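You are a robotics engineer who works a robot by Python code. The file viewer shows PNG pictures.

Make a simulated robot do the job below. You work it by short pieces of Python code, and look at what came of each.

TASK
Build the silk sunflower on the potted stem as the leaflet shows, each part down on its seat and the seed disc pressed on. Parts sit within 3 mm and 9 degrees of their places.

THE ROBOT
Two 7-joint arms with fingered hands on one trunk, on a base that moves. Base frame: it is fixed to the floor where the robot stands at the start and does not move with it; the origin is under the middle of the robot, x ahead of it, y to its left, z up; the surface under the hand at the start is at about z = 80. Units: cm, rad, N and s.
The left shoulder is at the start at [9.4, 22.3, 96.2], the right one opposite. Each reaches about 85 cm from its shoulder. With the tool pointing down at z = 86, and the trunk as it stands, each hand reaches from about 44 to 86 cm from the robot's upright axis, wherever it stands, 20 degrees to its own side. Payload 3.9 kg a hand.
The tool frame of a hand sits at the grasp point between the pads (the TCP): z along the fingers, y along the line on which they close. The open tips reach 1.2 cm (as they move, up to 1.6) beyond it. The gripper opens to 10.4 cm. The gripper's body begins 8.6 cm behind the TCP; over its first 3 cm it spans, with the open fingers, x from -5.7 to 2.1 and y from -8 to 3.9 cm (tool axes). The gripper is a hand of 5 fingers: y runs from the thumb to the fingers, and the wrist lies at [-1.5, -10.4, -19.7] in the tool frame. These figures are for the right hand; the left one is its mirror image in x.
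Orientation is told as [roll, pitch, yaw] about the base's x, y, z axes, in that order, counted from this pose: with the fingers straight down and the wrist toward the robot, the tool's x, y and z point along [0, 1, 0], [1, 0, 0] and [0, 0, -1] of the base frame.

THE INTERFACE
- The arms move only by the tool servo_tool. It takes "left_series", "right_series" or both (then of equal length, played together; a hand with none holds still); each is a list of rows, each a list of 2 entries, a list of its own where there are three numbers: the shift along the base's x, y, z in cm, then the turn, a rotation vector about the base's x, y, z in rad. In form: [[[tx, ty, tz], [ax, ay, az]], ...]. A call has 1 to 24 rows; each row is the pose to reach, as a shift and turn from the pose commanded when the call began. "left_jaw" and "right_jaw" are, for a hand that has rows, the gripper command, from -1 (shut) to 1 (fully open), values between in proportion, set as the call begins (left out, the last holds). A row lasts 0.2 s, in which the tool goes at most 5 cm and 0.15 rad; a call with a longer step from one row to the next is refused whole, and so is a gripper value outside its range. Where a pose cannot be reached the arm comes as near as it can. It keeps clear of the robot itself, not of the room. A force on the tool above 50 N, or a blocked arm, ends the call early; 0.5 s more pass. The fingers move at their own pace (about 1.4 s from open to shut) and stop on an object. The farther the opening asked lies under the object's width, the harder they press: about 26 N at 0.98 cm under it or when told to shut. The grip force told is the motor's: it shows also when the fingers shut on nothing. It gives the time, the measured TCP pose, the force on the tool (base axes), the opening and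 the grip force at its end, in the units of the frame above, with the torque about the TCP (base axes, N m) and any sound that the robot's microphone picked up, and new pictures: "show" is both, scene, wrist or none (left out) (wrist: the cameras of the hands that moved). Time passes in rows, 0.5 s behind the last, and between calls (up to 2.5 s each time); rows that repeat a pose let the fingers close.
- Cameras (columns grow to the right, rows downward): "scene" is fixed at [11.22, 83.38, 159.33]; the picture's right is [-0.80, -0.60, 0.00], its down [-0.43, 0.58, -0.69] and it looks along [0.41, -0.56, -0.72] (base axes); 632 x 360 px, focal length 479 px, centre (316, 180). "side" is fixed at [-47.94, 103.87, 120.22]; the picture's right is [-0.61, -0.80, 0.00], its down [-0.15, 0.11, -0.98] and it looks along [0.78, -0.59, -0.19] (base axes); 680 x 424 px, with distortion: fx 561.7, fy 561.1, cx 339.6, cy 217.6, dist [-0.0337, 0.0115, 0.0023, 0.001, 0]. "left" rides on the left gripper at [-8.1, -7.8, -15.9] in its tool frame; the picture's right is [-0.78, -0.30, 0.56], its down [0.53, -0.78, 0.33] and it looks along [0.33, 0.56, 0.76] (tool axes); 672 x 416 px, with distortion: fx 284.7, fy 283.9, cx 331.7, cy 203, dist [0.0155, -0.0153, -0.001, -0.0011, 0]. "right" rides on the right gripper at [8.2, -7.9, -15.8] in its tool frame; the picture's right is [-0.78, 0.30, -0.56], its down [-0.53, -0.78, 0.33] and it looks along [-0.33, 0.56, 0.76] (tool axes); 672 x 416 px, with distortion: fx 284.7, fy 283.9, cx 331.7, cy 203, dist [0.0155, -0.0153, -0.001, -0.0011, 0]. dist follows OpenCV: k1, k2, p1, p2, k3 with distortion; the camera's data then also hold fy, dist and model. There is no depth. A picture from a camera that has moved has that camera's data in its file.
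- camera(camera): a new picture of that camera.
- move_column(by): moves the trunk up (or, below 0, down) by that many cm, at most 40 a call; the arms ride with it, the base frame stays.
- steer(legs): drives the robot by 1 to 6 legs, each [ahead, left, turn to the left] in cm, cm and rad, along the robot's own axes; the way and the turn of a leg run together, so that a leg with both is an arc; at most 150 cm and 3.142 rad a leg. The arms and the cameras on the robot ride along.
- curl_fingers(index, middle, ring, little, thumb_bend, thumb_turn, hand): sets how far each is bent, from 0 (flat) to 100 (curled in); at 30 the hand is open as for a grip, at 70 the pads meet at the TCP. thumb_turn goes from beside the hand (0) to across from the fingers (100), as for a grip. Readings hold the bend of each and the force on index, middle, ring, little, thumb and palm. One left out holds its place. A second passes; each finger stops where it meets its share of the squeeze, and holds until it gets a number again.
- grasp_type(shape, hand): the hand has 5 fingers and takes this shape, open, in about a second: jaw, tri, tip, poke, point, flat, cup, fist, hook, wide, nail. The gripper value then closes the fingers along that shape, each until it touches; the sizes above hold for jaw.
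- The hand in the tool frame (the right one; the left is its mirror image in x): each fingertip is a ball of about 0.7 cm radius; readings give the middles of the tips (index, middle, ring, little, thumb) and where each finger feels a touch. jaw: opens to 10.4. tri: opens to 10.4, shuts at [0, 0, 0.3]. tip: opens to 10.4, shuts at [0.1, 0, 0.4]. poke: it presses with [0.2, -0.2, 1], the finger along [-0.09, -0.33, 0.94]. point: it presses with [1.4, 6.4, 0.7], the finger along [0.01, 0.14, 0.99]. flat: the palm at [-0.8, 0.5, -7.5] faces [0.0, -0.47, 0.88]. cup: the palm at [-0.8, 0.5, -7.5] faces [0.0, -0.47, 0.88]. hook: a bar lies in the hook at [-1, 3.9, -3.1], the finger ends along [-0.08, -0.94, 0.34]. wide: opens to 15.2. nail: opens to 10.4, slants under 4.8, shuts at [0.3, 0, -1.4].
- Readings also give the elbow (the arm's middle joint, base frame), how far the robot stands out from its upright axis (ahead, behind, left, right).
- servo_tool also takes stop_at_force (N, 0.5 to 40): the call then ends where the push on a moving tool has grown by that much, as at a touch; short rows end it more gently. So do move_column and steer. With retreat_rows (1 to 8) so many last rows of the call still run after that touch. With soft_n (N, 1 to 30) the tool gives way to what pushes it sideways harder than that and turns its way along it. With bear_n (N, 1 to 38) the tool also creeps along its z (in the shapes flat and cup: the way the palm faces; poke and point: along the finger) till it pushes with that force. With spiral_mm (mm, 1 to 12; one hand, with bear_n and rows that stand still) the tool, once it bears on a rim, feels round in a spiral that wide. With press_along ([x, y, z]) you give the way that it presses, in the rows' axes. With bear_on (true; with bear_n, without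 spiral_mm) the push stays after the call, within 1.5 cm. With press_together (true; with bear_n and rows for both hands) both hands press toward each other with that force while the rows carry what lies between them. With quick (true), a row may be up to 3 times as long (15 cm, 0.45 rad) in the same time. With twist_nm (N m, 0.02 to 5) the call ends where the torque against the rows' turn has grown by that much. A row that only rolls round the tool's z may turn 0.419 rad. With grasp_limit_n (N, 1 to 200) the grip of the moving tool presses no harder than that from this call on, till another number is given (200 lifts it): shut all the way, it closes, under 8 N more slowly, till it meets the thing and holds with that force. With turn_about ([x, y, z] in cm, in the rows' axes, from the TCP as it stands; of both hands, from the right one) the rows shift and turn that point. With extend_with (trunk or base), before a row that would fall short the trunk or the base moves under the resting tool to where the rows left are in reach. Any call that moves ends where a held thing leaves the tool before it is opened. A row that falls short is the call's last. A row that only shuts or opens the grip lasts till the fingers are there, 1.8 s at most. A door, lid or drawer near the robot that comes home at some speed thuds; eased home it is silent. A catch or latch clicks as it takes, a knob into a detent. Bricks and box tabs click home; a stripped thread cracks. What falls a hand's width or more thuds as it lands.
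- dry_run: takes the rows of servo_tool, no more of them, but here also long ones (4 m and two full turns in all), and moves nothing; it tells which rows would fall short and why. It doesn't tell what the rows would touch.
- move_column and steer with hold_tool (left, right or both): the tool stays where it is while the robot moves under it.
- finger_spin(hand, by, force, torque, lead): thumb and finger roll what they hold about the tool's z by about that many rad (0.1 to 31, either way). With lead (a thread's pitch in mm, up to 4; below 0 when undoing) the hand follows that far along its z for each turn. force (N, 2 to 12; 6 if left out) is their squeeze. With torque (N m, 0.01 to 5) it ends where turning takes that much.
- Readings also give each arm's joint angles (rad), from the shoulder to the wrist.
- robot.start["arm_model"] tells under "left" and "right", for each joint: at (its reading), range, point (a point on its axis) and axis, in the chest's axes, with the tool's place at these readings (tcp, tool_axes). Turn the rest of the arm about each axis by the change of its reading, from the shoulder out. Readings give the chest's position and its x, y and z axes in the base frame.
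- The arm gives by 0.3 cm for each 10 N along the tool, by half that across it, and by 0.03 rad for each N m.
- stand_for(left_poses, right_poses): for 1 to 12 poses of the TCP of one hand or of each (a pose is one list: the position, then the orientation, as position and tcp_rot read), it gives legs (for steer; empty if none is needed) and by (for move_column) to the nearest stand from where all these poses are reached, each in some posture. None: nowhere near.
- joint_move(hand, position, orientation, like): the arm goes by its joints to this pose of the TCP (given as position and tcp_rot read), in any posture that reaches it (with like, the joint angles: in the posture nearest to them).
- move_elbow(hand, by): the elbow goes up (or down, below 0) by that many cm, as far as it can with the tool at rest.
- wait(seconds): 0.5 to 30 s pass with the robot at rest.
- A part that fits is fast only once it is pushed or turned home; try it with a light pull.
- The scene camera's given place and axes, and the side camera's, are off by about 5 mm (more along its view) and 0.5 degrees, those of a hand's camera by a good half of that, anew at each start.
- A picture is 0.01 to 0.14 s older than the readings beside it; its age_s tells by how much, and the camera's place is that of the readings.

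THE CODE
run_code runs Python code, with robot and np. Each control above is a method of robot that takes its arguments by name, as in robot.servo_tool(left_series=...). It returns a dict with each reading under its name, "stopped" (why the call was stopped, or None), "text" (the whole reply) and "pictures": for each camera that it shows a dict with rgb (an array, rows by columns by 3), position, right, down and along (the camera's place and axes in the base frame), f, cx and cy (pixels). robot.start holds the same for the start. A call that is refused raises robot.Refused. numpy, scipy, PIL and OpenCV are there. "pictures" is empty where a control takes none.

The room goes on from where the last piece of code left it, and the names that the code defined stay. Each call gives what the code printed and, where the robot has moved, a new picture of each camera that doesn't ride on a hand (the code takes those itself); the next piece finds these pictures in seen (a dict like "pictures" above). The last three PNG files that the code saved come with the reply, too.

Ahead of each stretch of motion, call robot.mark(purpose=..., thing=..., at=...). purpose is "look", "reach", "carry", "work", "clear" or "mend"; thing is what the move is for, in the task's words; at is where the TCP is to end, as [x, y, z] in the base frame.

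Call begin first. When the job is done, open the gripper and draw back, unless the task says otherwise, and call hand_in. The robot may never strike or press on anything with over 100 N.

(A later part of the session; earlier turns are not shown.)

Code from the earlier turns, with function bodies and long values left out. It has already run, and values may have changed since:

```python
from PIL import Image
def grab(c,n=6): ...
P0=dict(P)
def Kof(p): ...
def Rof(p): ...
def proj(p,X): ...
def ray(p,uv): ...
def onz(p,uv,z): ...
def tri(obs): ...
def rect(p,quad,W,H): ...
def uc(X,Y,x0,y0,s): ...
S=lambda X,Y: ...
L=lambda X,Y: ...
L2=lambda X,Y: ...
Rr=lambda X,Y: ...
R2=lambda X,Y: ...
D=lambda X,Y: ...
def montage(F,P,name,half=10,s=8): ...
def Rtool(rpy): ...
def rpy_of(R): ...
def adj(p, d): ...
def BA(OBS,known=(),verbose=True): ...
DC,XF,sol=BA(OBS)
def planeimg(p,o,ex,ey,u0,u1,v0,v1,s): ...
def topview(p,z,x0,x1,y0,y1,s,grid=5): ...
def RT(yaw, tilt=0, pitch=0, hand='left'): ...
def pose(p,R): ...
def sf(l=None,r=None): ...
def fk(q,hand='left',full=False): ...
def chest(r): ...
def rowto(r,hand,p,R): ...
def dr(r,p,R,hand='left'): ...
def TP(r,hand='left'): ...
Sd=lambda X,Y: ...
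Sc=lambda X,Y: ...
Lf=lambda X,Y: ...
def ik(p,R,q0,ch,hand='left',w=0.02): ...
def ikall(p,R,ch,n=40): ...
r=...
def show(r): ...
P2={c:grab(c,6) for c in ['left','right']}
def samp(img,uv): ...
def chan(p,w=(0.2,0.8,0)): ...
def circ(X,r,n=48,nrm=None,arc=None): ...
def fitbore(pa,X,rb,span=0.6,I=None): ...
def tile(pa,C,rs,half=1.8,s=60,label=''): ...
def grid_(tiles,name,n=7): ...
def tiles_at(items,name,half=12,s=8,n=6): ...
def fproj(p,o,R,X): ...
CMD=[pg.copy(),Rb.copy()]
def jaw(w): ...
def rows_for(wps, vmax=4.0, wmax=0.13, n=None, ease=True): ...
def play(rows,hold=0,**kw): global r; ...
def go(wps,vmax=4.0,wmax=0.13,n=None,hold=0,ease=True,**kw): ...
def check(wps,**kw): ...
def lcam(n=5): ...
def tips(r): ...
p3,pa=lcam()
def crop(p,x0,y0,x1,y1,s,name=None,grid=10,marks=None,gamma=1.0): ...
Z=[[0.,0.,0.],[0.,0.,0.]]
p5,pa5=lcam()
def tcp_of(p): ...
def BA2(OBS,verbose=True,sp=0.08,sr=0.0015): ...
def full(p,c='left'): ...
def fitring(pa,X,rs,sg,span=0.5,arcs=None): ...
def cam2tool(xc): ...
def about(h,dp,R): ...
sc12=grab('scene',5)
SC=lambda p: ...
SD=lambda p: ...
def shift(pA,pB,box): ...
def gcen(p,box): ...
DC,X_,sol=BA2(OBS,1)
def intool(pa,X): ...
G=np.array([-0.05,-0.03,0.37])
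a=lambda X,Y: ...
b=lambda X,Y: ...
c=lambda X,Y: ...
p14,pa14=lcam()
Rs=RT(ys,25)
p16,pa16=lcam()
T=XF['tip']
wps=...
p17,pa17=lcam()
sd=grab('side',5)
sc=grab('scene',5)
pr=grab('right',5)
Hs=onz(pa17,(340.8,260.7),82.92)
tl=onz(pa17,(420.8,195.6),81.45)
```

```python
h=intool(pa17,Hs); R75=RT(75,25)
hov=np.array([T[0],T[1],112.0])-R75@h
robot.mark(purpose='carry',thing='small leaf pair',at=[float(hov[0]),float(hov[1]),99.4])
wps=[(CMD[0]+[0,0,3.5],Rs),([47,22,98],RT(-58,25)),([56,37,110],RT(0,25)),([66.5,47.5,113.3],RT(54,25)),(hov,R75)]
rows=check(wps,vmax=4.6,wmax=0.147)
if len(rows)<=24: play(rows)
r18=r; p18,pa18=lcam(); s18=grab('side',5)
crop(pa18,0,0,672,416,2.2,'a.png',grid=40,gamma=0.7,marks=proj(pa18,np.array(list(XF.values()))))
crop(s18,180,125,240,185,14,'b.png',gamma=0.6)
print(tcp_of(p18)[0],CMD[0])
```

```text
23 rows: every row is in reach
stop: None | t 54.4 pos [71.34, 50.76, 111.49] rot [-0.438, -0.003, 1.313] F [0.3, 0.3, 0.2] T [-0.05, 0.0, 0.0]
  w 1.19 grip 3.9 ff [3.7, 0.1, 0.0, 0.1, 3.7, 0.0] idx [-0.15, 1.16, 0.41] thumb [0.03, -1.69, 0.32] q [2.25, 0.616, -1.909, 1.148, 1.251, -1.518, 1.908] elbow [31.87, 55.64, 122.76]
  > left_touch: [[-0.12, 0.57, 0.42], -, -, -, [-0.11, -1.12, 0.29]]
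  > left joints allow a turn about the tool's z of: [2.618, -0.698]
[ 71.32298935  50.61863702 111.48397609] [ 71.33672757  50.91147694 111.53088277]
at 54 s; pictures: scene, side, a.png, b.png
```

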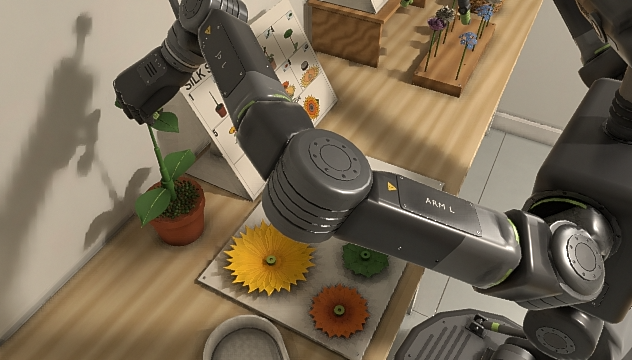

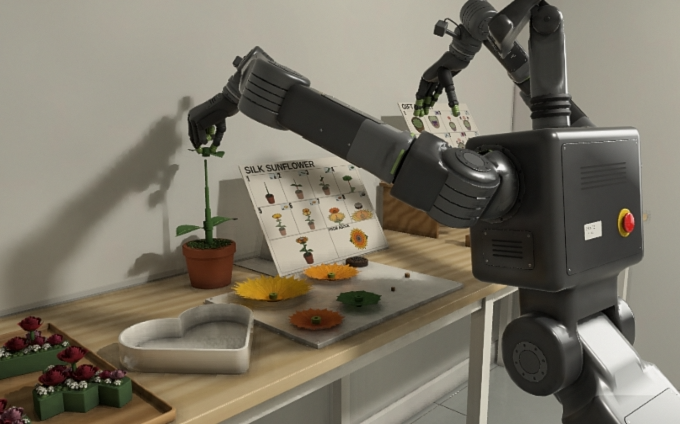

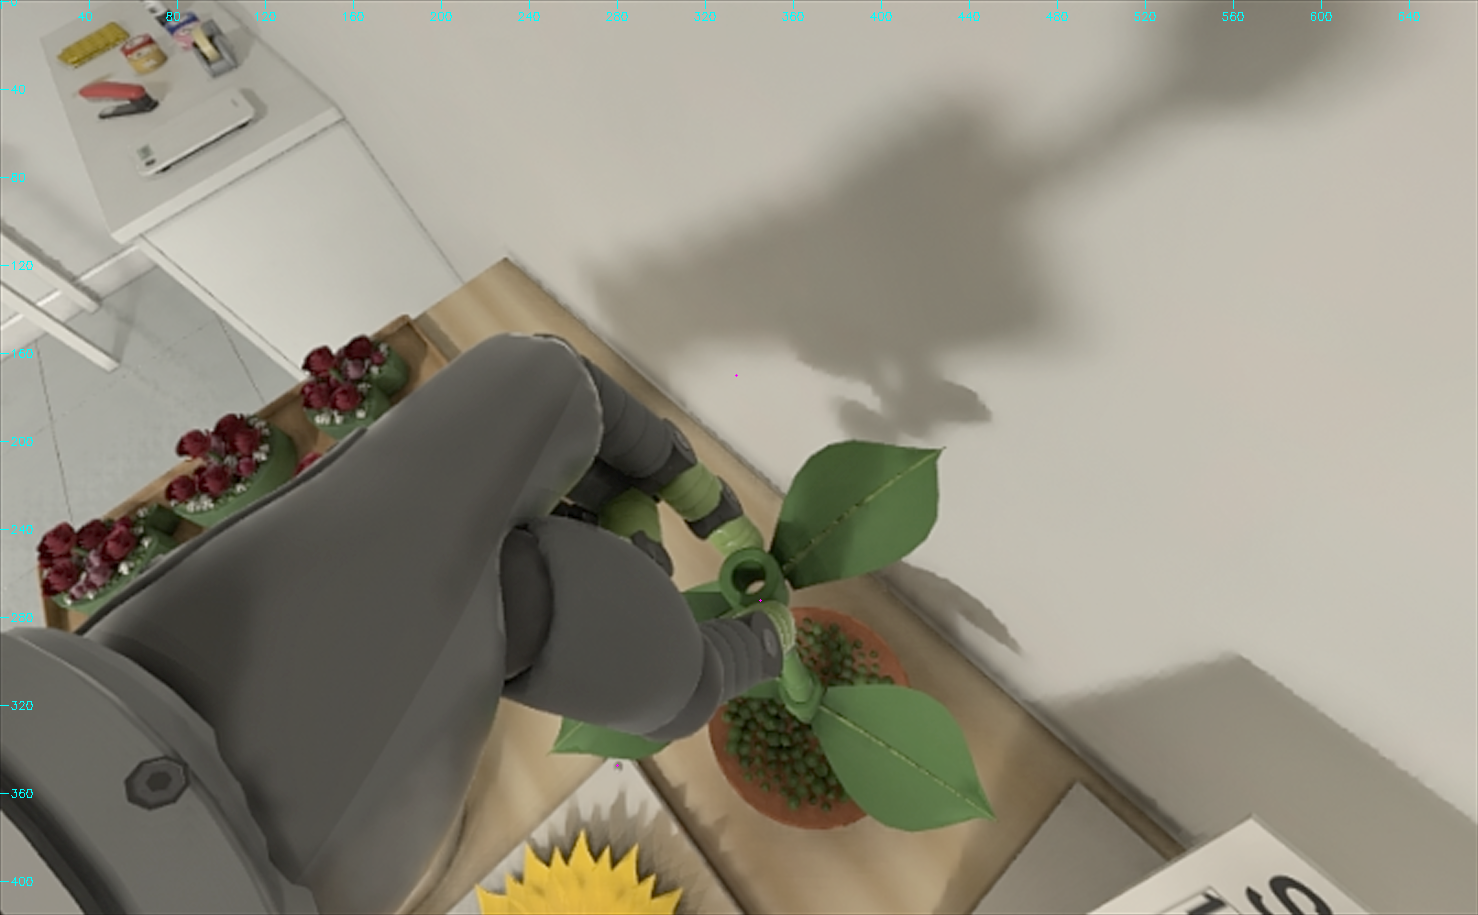

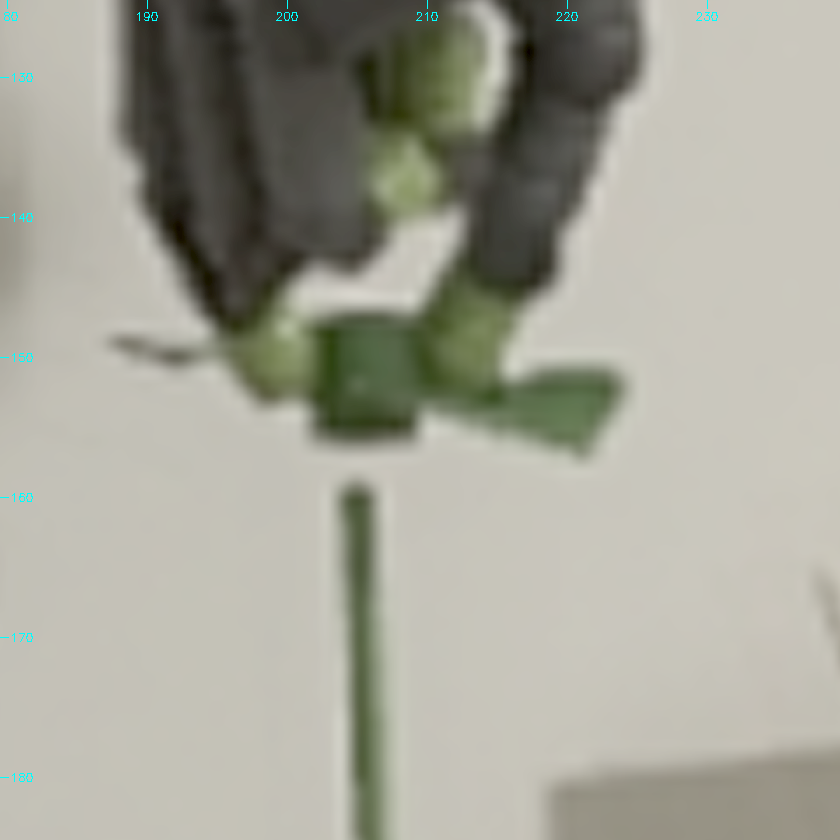

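```python
Hs=onz(pa18,(340.8,261.5),111.95)
Hs,sc_,q=fitring(pa18,Hs,[0.52],[1],0.2); print(Hs,sc_,q,proj(pa18,Hs),T-Hs)
crop(pa18,310,235,400,340,11,'a.png',gamma=0.6,marks=np.vstack([proj(pa18,circ(Hs,0.52,16)),proj(pa18,circ(Hs-[0,0,2],0.52,16)),proj(pa18,[T-[0,0,k] for k in range(0,17)]),proj(pa18,circ(np.array([T[0],T[1],94.7]),1.07,20))]))
sc18=grab('scene',5); crop(sc18,120,90,190,160,12,'b.png',gamma=0.6)
```

```text
[ 71.45390934  50.0929888  111.95      ] 1.0510709107152985 0.6861292343093005 [[340.30166098 262.65553   ]] [ 0.10959537  0.3795983  -3.03963284]
at 54 s; pictures: a.png, b.png
```

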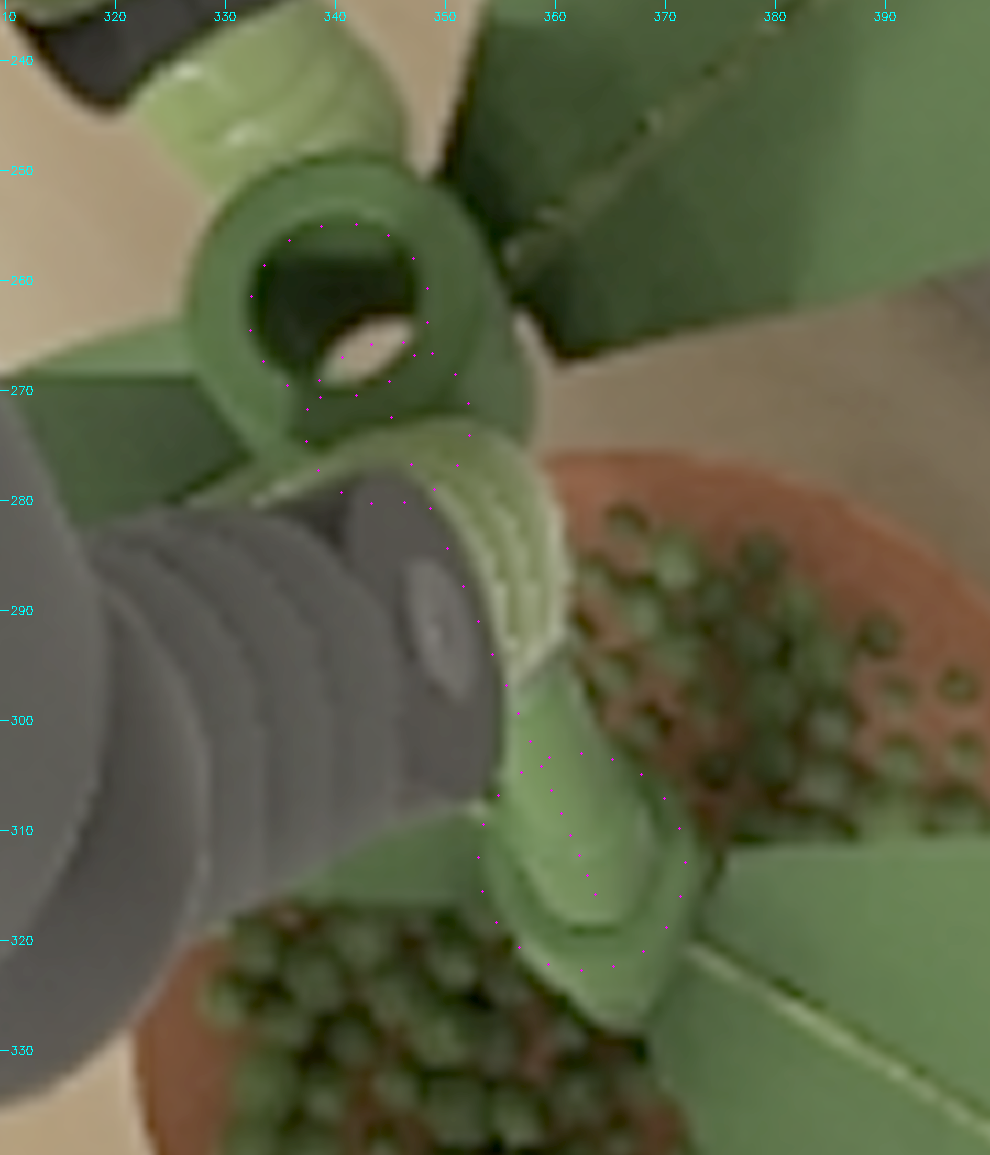

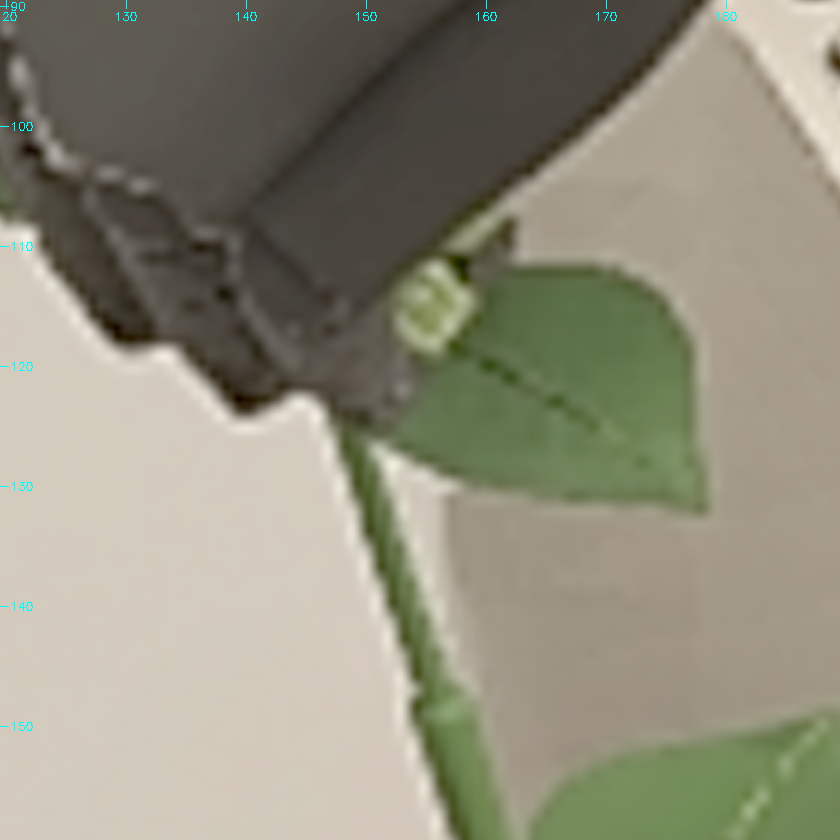

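```python
d=np.array([0.07,0.18,0])
rows=[[list(map(float,d+[0,0,z])),[0,0,0]] for z in (-0.1,-0.4,-0.8,-1.3,-1.8,-2.3,-2.8,-3.3)]
play(rows,stop_at_force=2.0)
r19=r; p19,pa19=lcam(); s19=grab('side',5)
crop(pa19,310,235,400,340,10,'a.png',gamma=0.6,marks=proj(pa19,[T]))
crop(s19,180,135,240,195,14,'b.png',gamma=0.6)
print(tcp_of(p19)[0],CMD[0])
```

```text
stop: None | t 56.5 pos [71.58, 51.01, 108.22] rot [-0.436, 0.0, 1.311] F [0.4, -1.2, 0.9] T [-0.02, 0.02, 0.03]
  w 1.26 grip 4.4 ff [3.1, 0.0, 0.1, 0.0, 3.3, 0.0] idx [-0.15, 1.16, 0.41] thumb [-0.1, -1.71, 0.33] q [2.203, 0.651, -1.911, 1.211, 1.215, -1.487, 1.96] elbow [32.39, 56.79, 121.55]
  > left_touch: [[-0.09, 0.58, 0.4], -, -, -, [-0.26, -1.11, 0.3]]
  > left joints allow a turn about the tool's z of: [2.618, -0.873]
[ 71.57318468  50.91852104 108.17118857] [ 71.40672757  51.09147694 108.23088277]
at 57 s; pictures: scene, side, a.png, b.png
```

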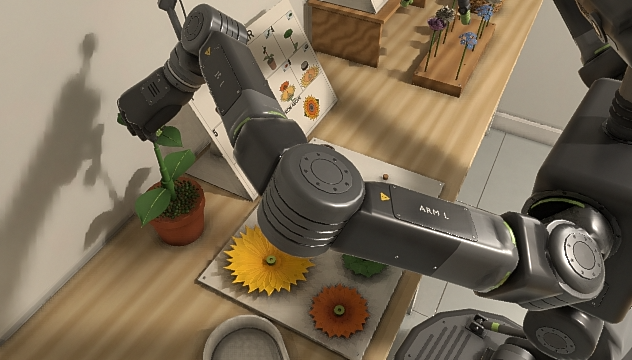

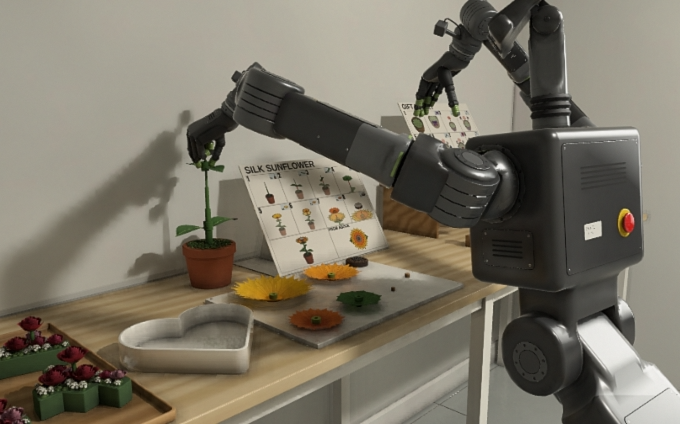

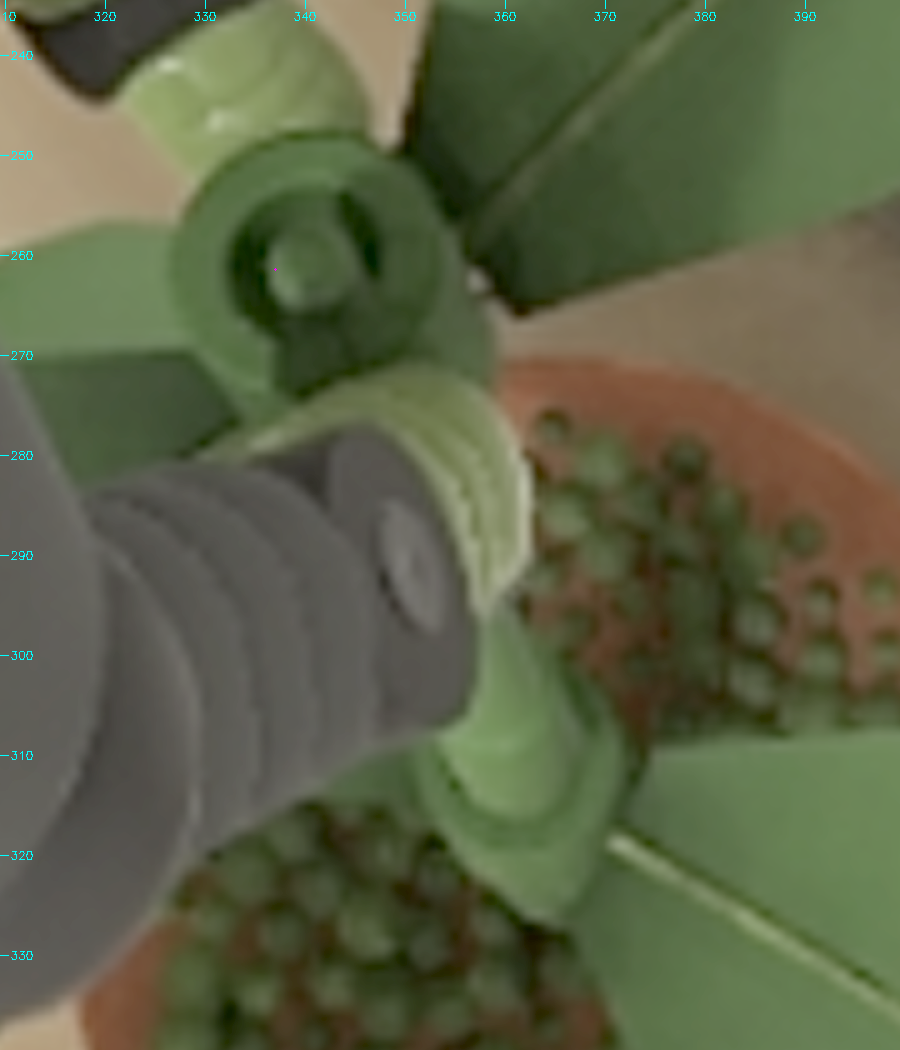

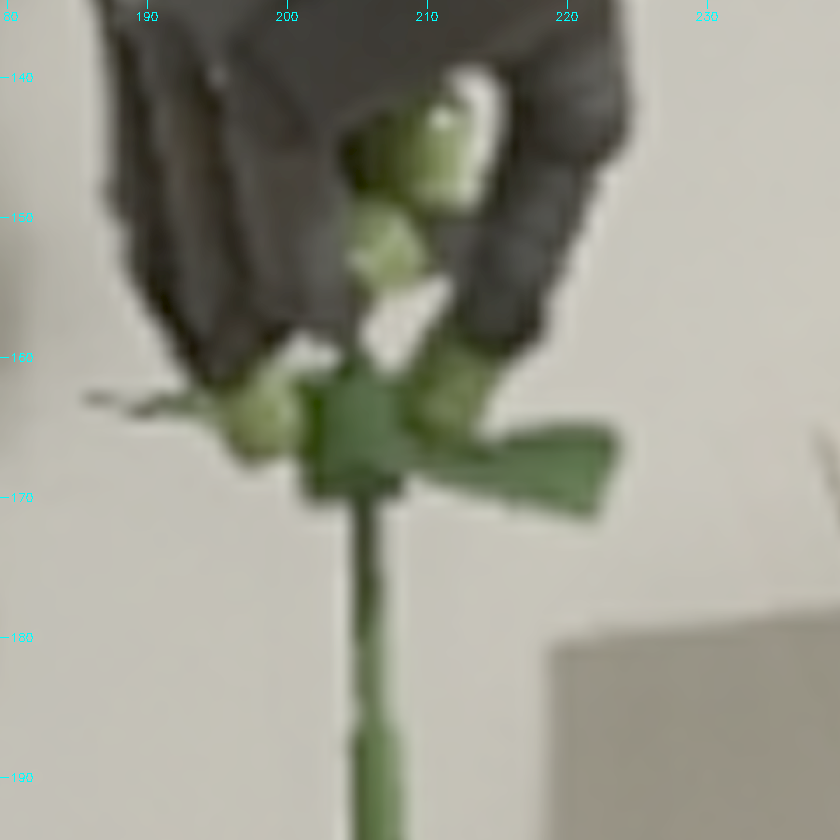

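```python
tl=onz(pa18,(429,203.3),111.95-1.4); H18=onz(pa18,(340,261.9),111.95); ang=np.degrees(np.arctan2(*(tl-H18)[1::-1])); print('leaf axis',ang,np.linalg.norm((tl-H18)[:2]))
ye=75+(9.2-ang); print(ye)
d=np.array([-0.05,-0.17,0]); Re=RT(ye,25)
wps=[about(h,d+[0,0,-1.2],RT((75+ye)/2,25)),about(h,d+[0,0,-3],Re),about(h,d+[0,0,-9.2],Re)]
rows=rows_for(wps,n=20,ease=False); rowsE=rows; c0=CMD[0].copy(); R0c=CMD[1].copy()
robot.mark(purpose='carry',thing='small leaf pair',at=[float(v) for v in wps[-1][0]])
play(rows,stop_at_force=2.2)
r20=r; p20,pa20=lcam(); s20=grab('side',5)
crop(pa20,250,150,450,350,5,'a.png',gamma=0.6)
crop(s20,170,150,250,245,10,'b.png',gamma=0.6)
print(tcp_of(p20)[0],wps[-1][0])
```

```text
leaf axis 2.894693568679824 7.788114911806656
81.30530643132018
stop: stopped in row 13 (left hand): the force on the tool changed by as much as was asked; the commanded pose now lies on the row's line, as far along as the tool got | t 59.6 pos [71.22, 50.86, 103.58] rot [-0.435, 0.0, 1.421] F [1.8, 1.0, -0.6] T [0.02, -0.07, 0.03]
  w 1.12 grip 3.9 ff [3.9, 0.0, 0.1, 0.1, 2.6, 0.0] idx [-0.14, 1.04, 0.5] thumb [-0.08, -1.59, 0.37] q [2.138, 0.639, -1.948, 1.258, 1.176, -1.51, 2.143] elbow [33.17, 55.98, 119.76]
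  > left_touch: [[-0.08, 0.65, 0.46], -, -, -, [-0.09, -1.07, 0.33]]
  > left joints allow a turn about the tool's z of: [1.571, -0.873]
  > stopped in row 13 (left hand): the force on the tool changed by as much as was asked; the commanded pose now lies on the row's line, as far along as the tool got
[ 71.31444261  50.77229607 103.40749476] [71.30989772 50.89391589 99.03088277]
at 60 s; pictures: scene, side, a.png, b.png
```

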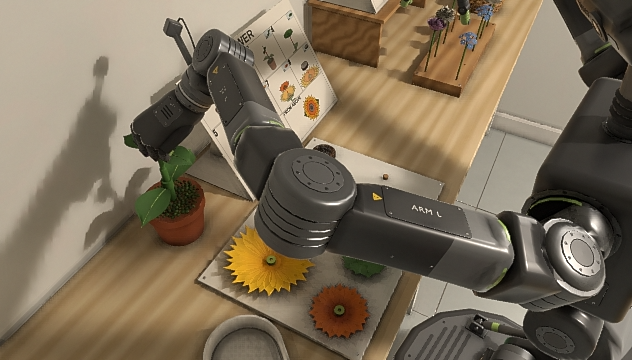

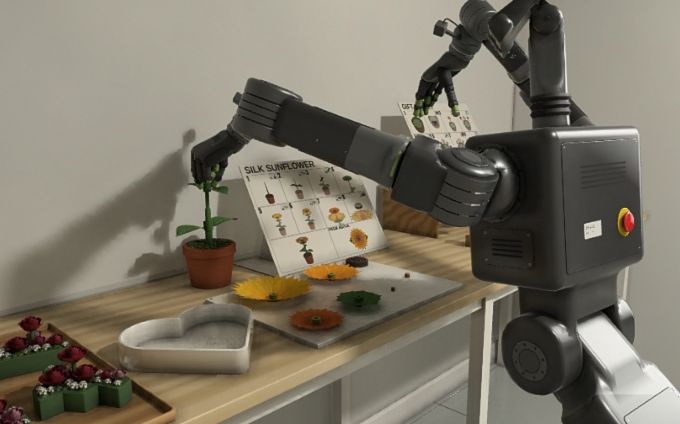

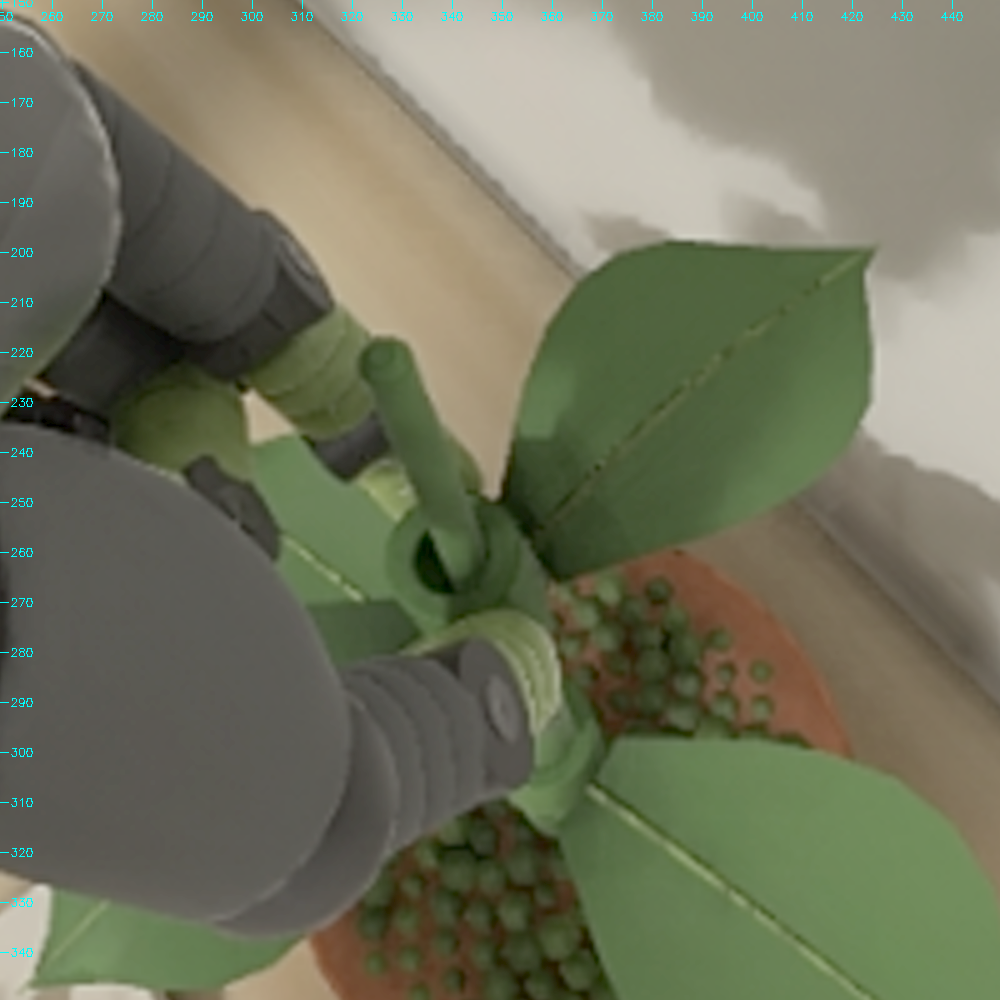

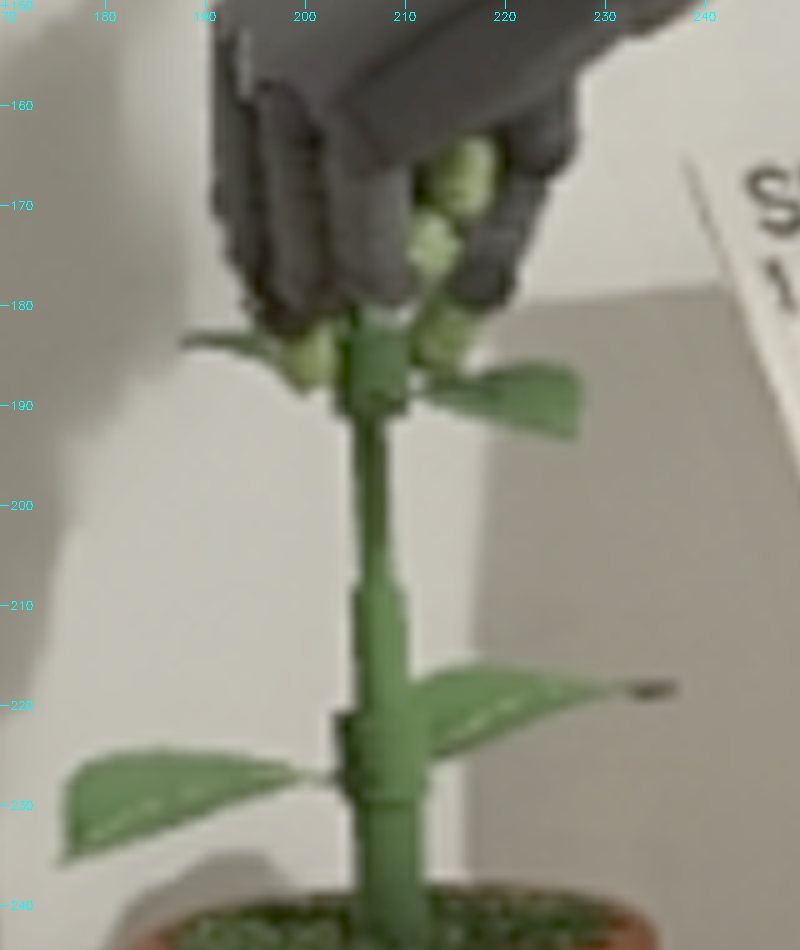

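```python
d=np.array([0.13,0.07,0]); CMD[1]=Re
rows=[[list(map(float,d+[0,0,z])),[0,0,0]] for z in (-0.3,-0.8,-1.3,-1.8,-2.3,-2.8,-3.3,-3.7,-4.0,-4.2,-4.35)]
play(rows,stop_at_force=3.5)
r21=r; p21,pa21=lcam(); s21=grab('side',5)
crop(pa21,250,130,450,350,4.5,'a.png',gamma=0.6)
crop(s21,170,170,250,245,12,'b.png',gamma=0.6)
print(tcp_of(p21)[0])
```

```text
stop: stopped in row 11 (left hand): the force on the tool changed by as much as was asked; the commanded pose now lies on the row's line, as far along as the tool got | t 62.5 pos [71.4, 50.99, 99.7] rot [-0.435, 0.0, 1.421] F [-0.5, -0.8, 2.3] T [-0.02, 0.0, -0.03]
  w 1.18 grip 3.8 ff [3.9, 0.1, 0.0, 0.0, 4.1, 0.1] idx [-0.11, 0.92, 0.3] thumb [0.01, -1.76, 0.28] q [2.065, 0.656, -1.95, 1.285, 1.127, -1.468, 2.199] elbow [33.63, 56.68, 118.04]
  > left_touch: [[-0.05, 0.54, 0.33], -, -, -, [0.02, -1.15, 0.31]]
  > left joints allow a turn about the tool's z of: [1.571, -1.047]
  > stopped in row 11 (left hand): the force on the tool changed by as much as was asked; the commanded pose now lies on the row's line, as far along as the tool got
[71.40430713 50.93816281 99.36316512]
at 62 s; pictures: scene, side, a.png, b.png
```

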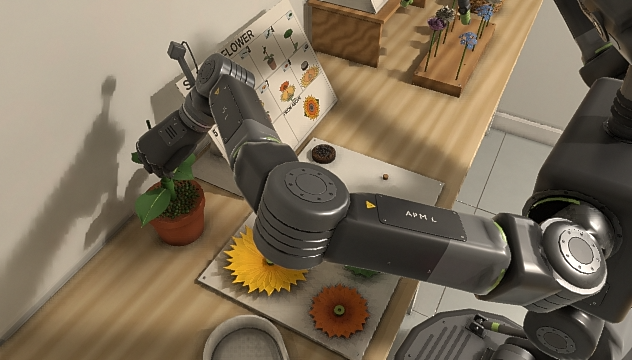

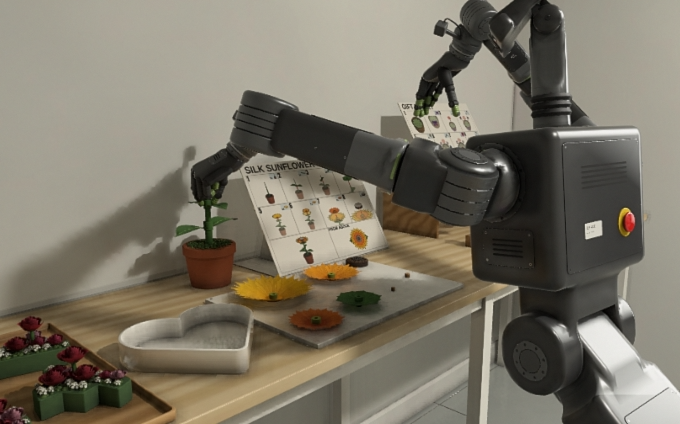

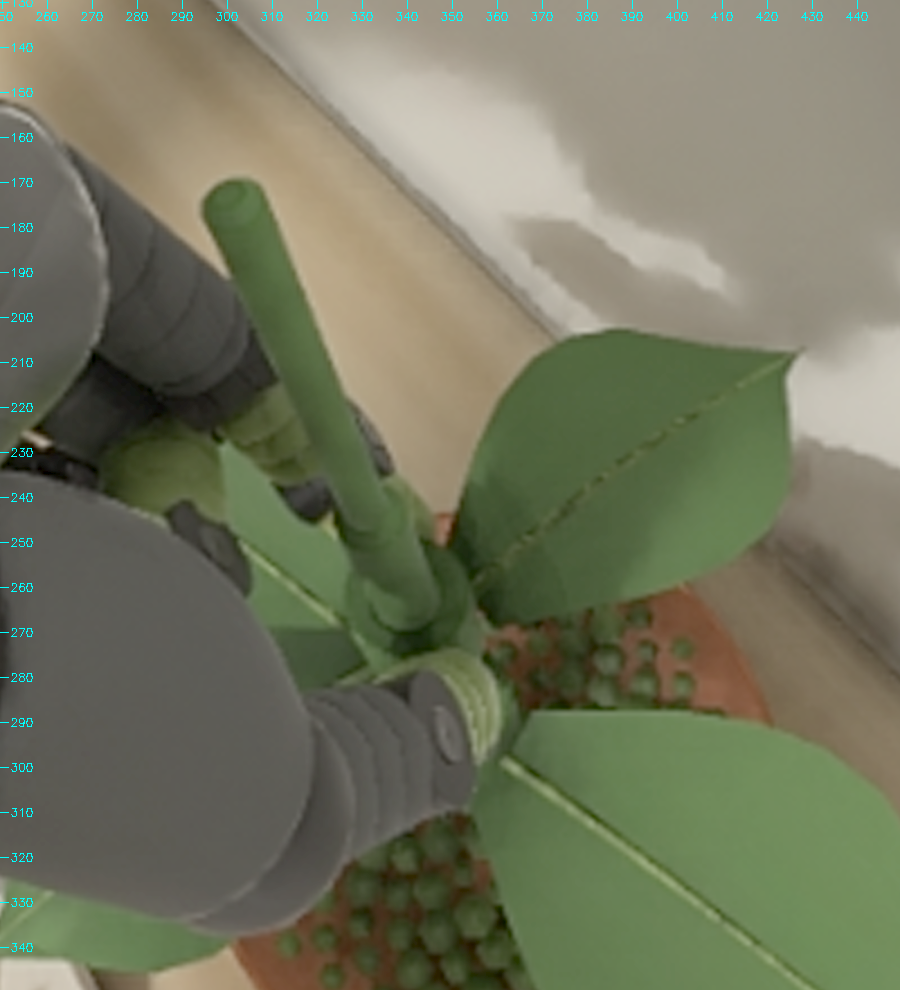

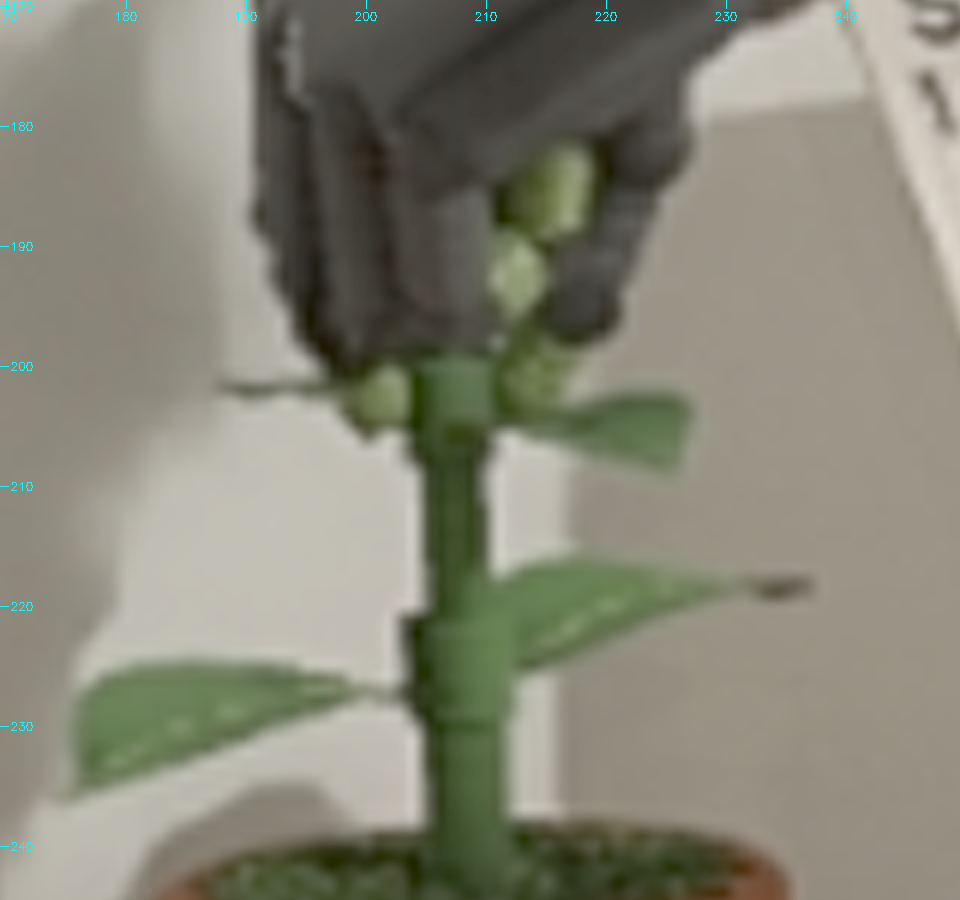

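```python
H21=np.array([T[0],T[1],99.8]); print(proj(pa21,H21))
tl=onz(pa21,(428.2,206.8),98.4); print('small axis',np.degrees(np.arctan2(*(tl-H21)[1::-1])),np.linalg.norm((tl-H21)[:2]))
tl=onz(pa18,(452,372),93.3); print('big axis',np.degrees(np.arctan2(*(H21-tl)[1::-1])),np.linalg.norm((tl-H21)[:2]))
Image.fromarray(np.hstack([topview(pa18,94.0,58,84,37,63,26,grid=2),topview(SC(sc12),94.0,58,84,37,63,26,grid=2)])).save('a.png')
ex=XF['lf2']-XF['lf4']; ex/=np.linalg.norm(ex); n=np.cross(ex,XF['lf3']-XF['lf2']); n/=np.linalg.norm(n); ey=np.cross(n,ex)
ims=[planeimg(p_,XF['lf4'],ex,ey,24.5,35.5,0,10,48) for p_ in [full(p5),full(p3),full(P2['left']),full(P0['right'],'right'),full(P0['left']),adj(p14,DC['left'])]]
grid_(ims,'b.png',3)
```

```text
[[339.69005935 262.46661095]]
small axis 8.010093225172483 7.600752689634852
big axis 113.66063186650543 10.483550612793966
at 62 s; pictures: a.png, b.png
```

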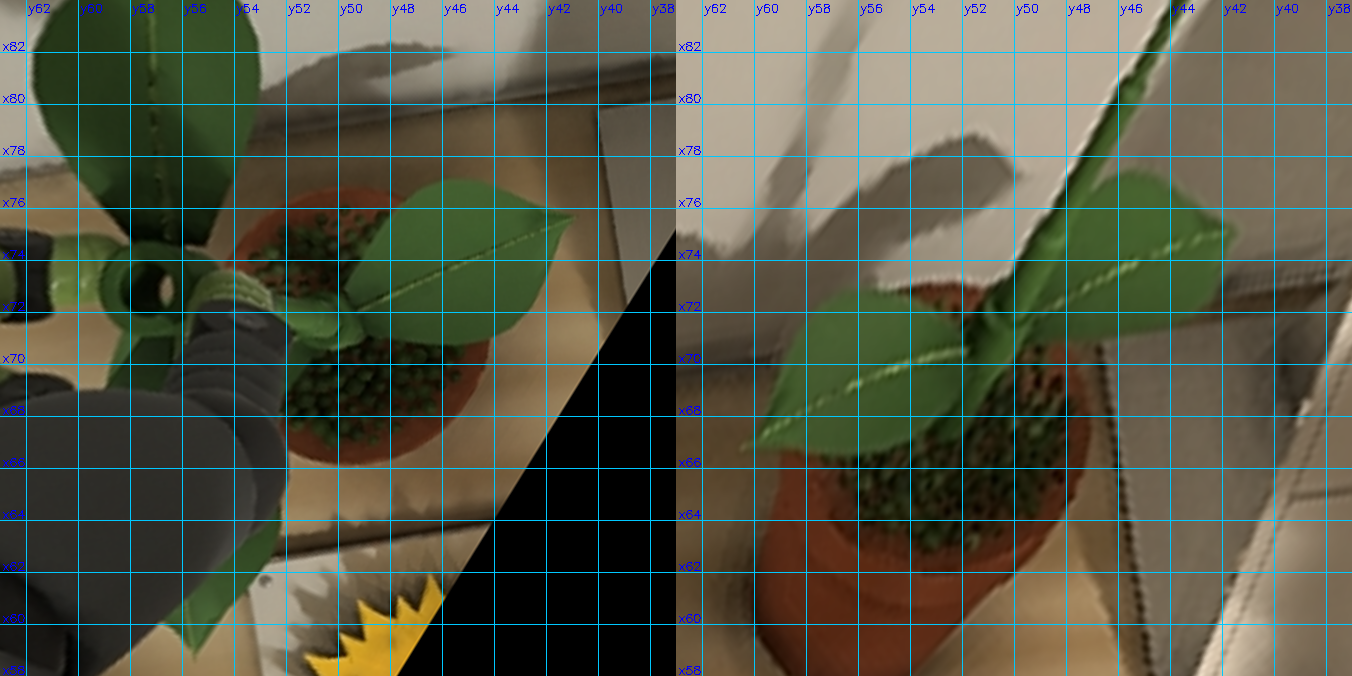

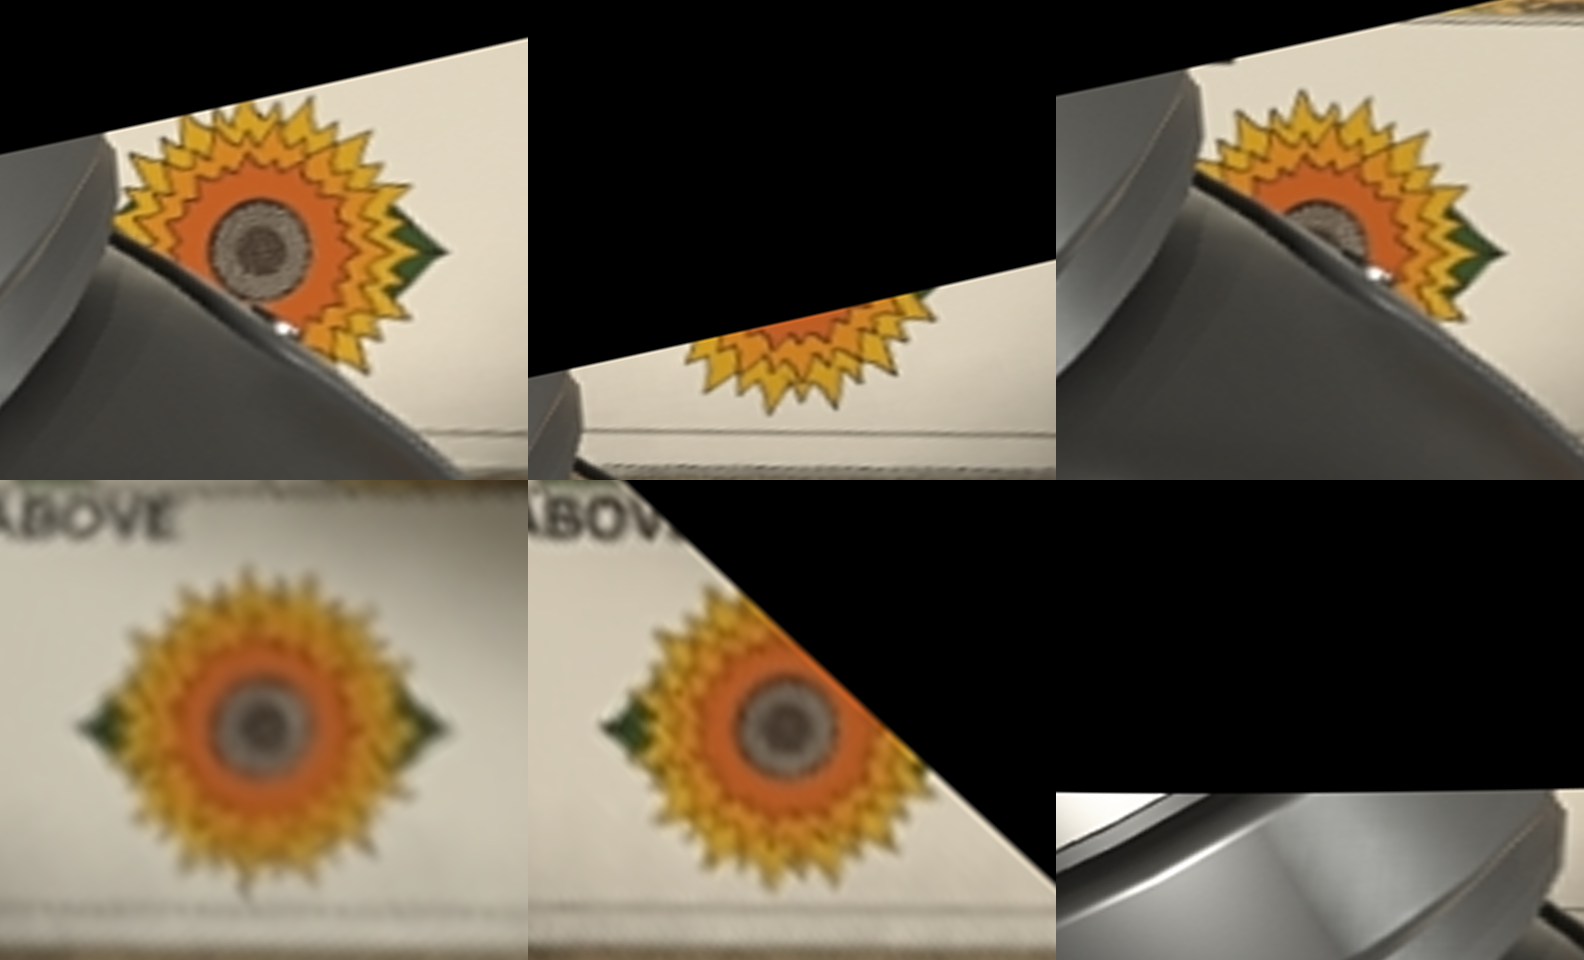

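```python
CMD[1]=Re; c0=CMD[0].copy(); up=-Re[:,2]
robot.mark(purpose='clear',thing='small leaf pair',at=[float(v) for v in c0+up*7+[-2.5,1.0,0]])
play([[[0,0,0.04],[0,0,0]]]*3,left_jaw=-1,grasp_limit_n=1)
rows=rows_for([(CMD[0]+up*3.5,Re),(CMD[0]+up*7+[-2.5,1.0,0],RT(70,25))],vmax=2.6)
play([Z]*3+rows,left_jaw=jaw(3.8))
r22=r; p22,pa22=lcam(); s22=grab('side',5); sc22=grab('scene',5)
crop(pa22,200,50,560,416,3,'a.png',gamma=0.7,grid=20)
crop(s22,160,150,260,260,9,'b.png',gamma=0.6)
```

```text
stop: None | t 63.5 pos [71.39, 50.97, 99.72] rot [-0.438, -0.001, 1.42] F [-1.6, 0.7, 2.5] T [-0.02, 0.01, -0.01]
  w 1.07 grip 1.3 ff [1.6, 0.1, 0.0, 0.0, 1.8, 0.1] idx [-0.13, 1.07, 0.5] thumb [0.03, -1.82, 0.24] q [2.065, 0.654, -1.95, 1.286, 1.129, -1.468, 2.199] elbow [33.63, 56.68, 118.04]
  > left_touch: [[-0.04, 0.66, 0.37], -, -, -, [-0.01, -1.03, 0.35]]
  > left joints allow a turn about the tool's z of: [1.571, -1.047]
stop: None | t 66.7 pos [66.03, 52.39, 105.89] rot [-0.438, -0.001, 1.219] F [0.3, 0.1, 0.2] T [-0.01, -0.04, 0.0]
  w 3.88 grip 0.1 ff [0.0, 0.0, 0.0, 0.1, 0.1, 0.1] idx [0.01, 2.6, 0.39] thumb [0.06, -2.65, 0.24] q [2.218, 0.878, -1.897, 1.548, 1.155, -1.484, 1.998] elbow [27.99, 62.02, 119.84]
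  > left joints allow a turn about the tool's z of: [3.142, -1.571]
at 67 s; pictures: scene, side, a.png, b.png
```

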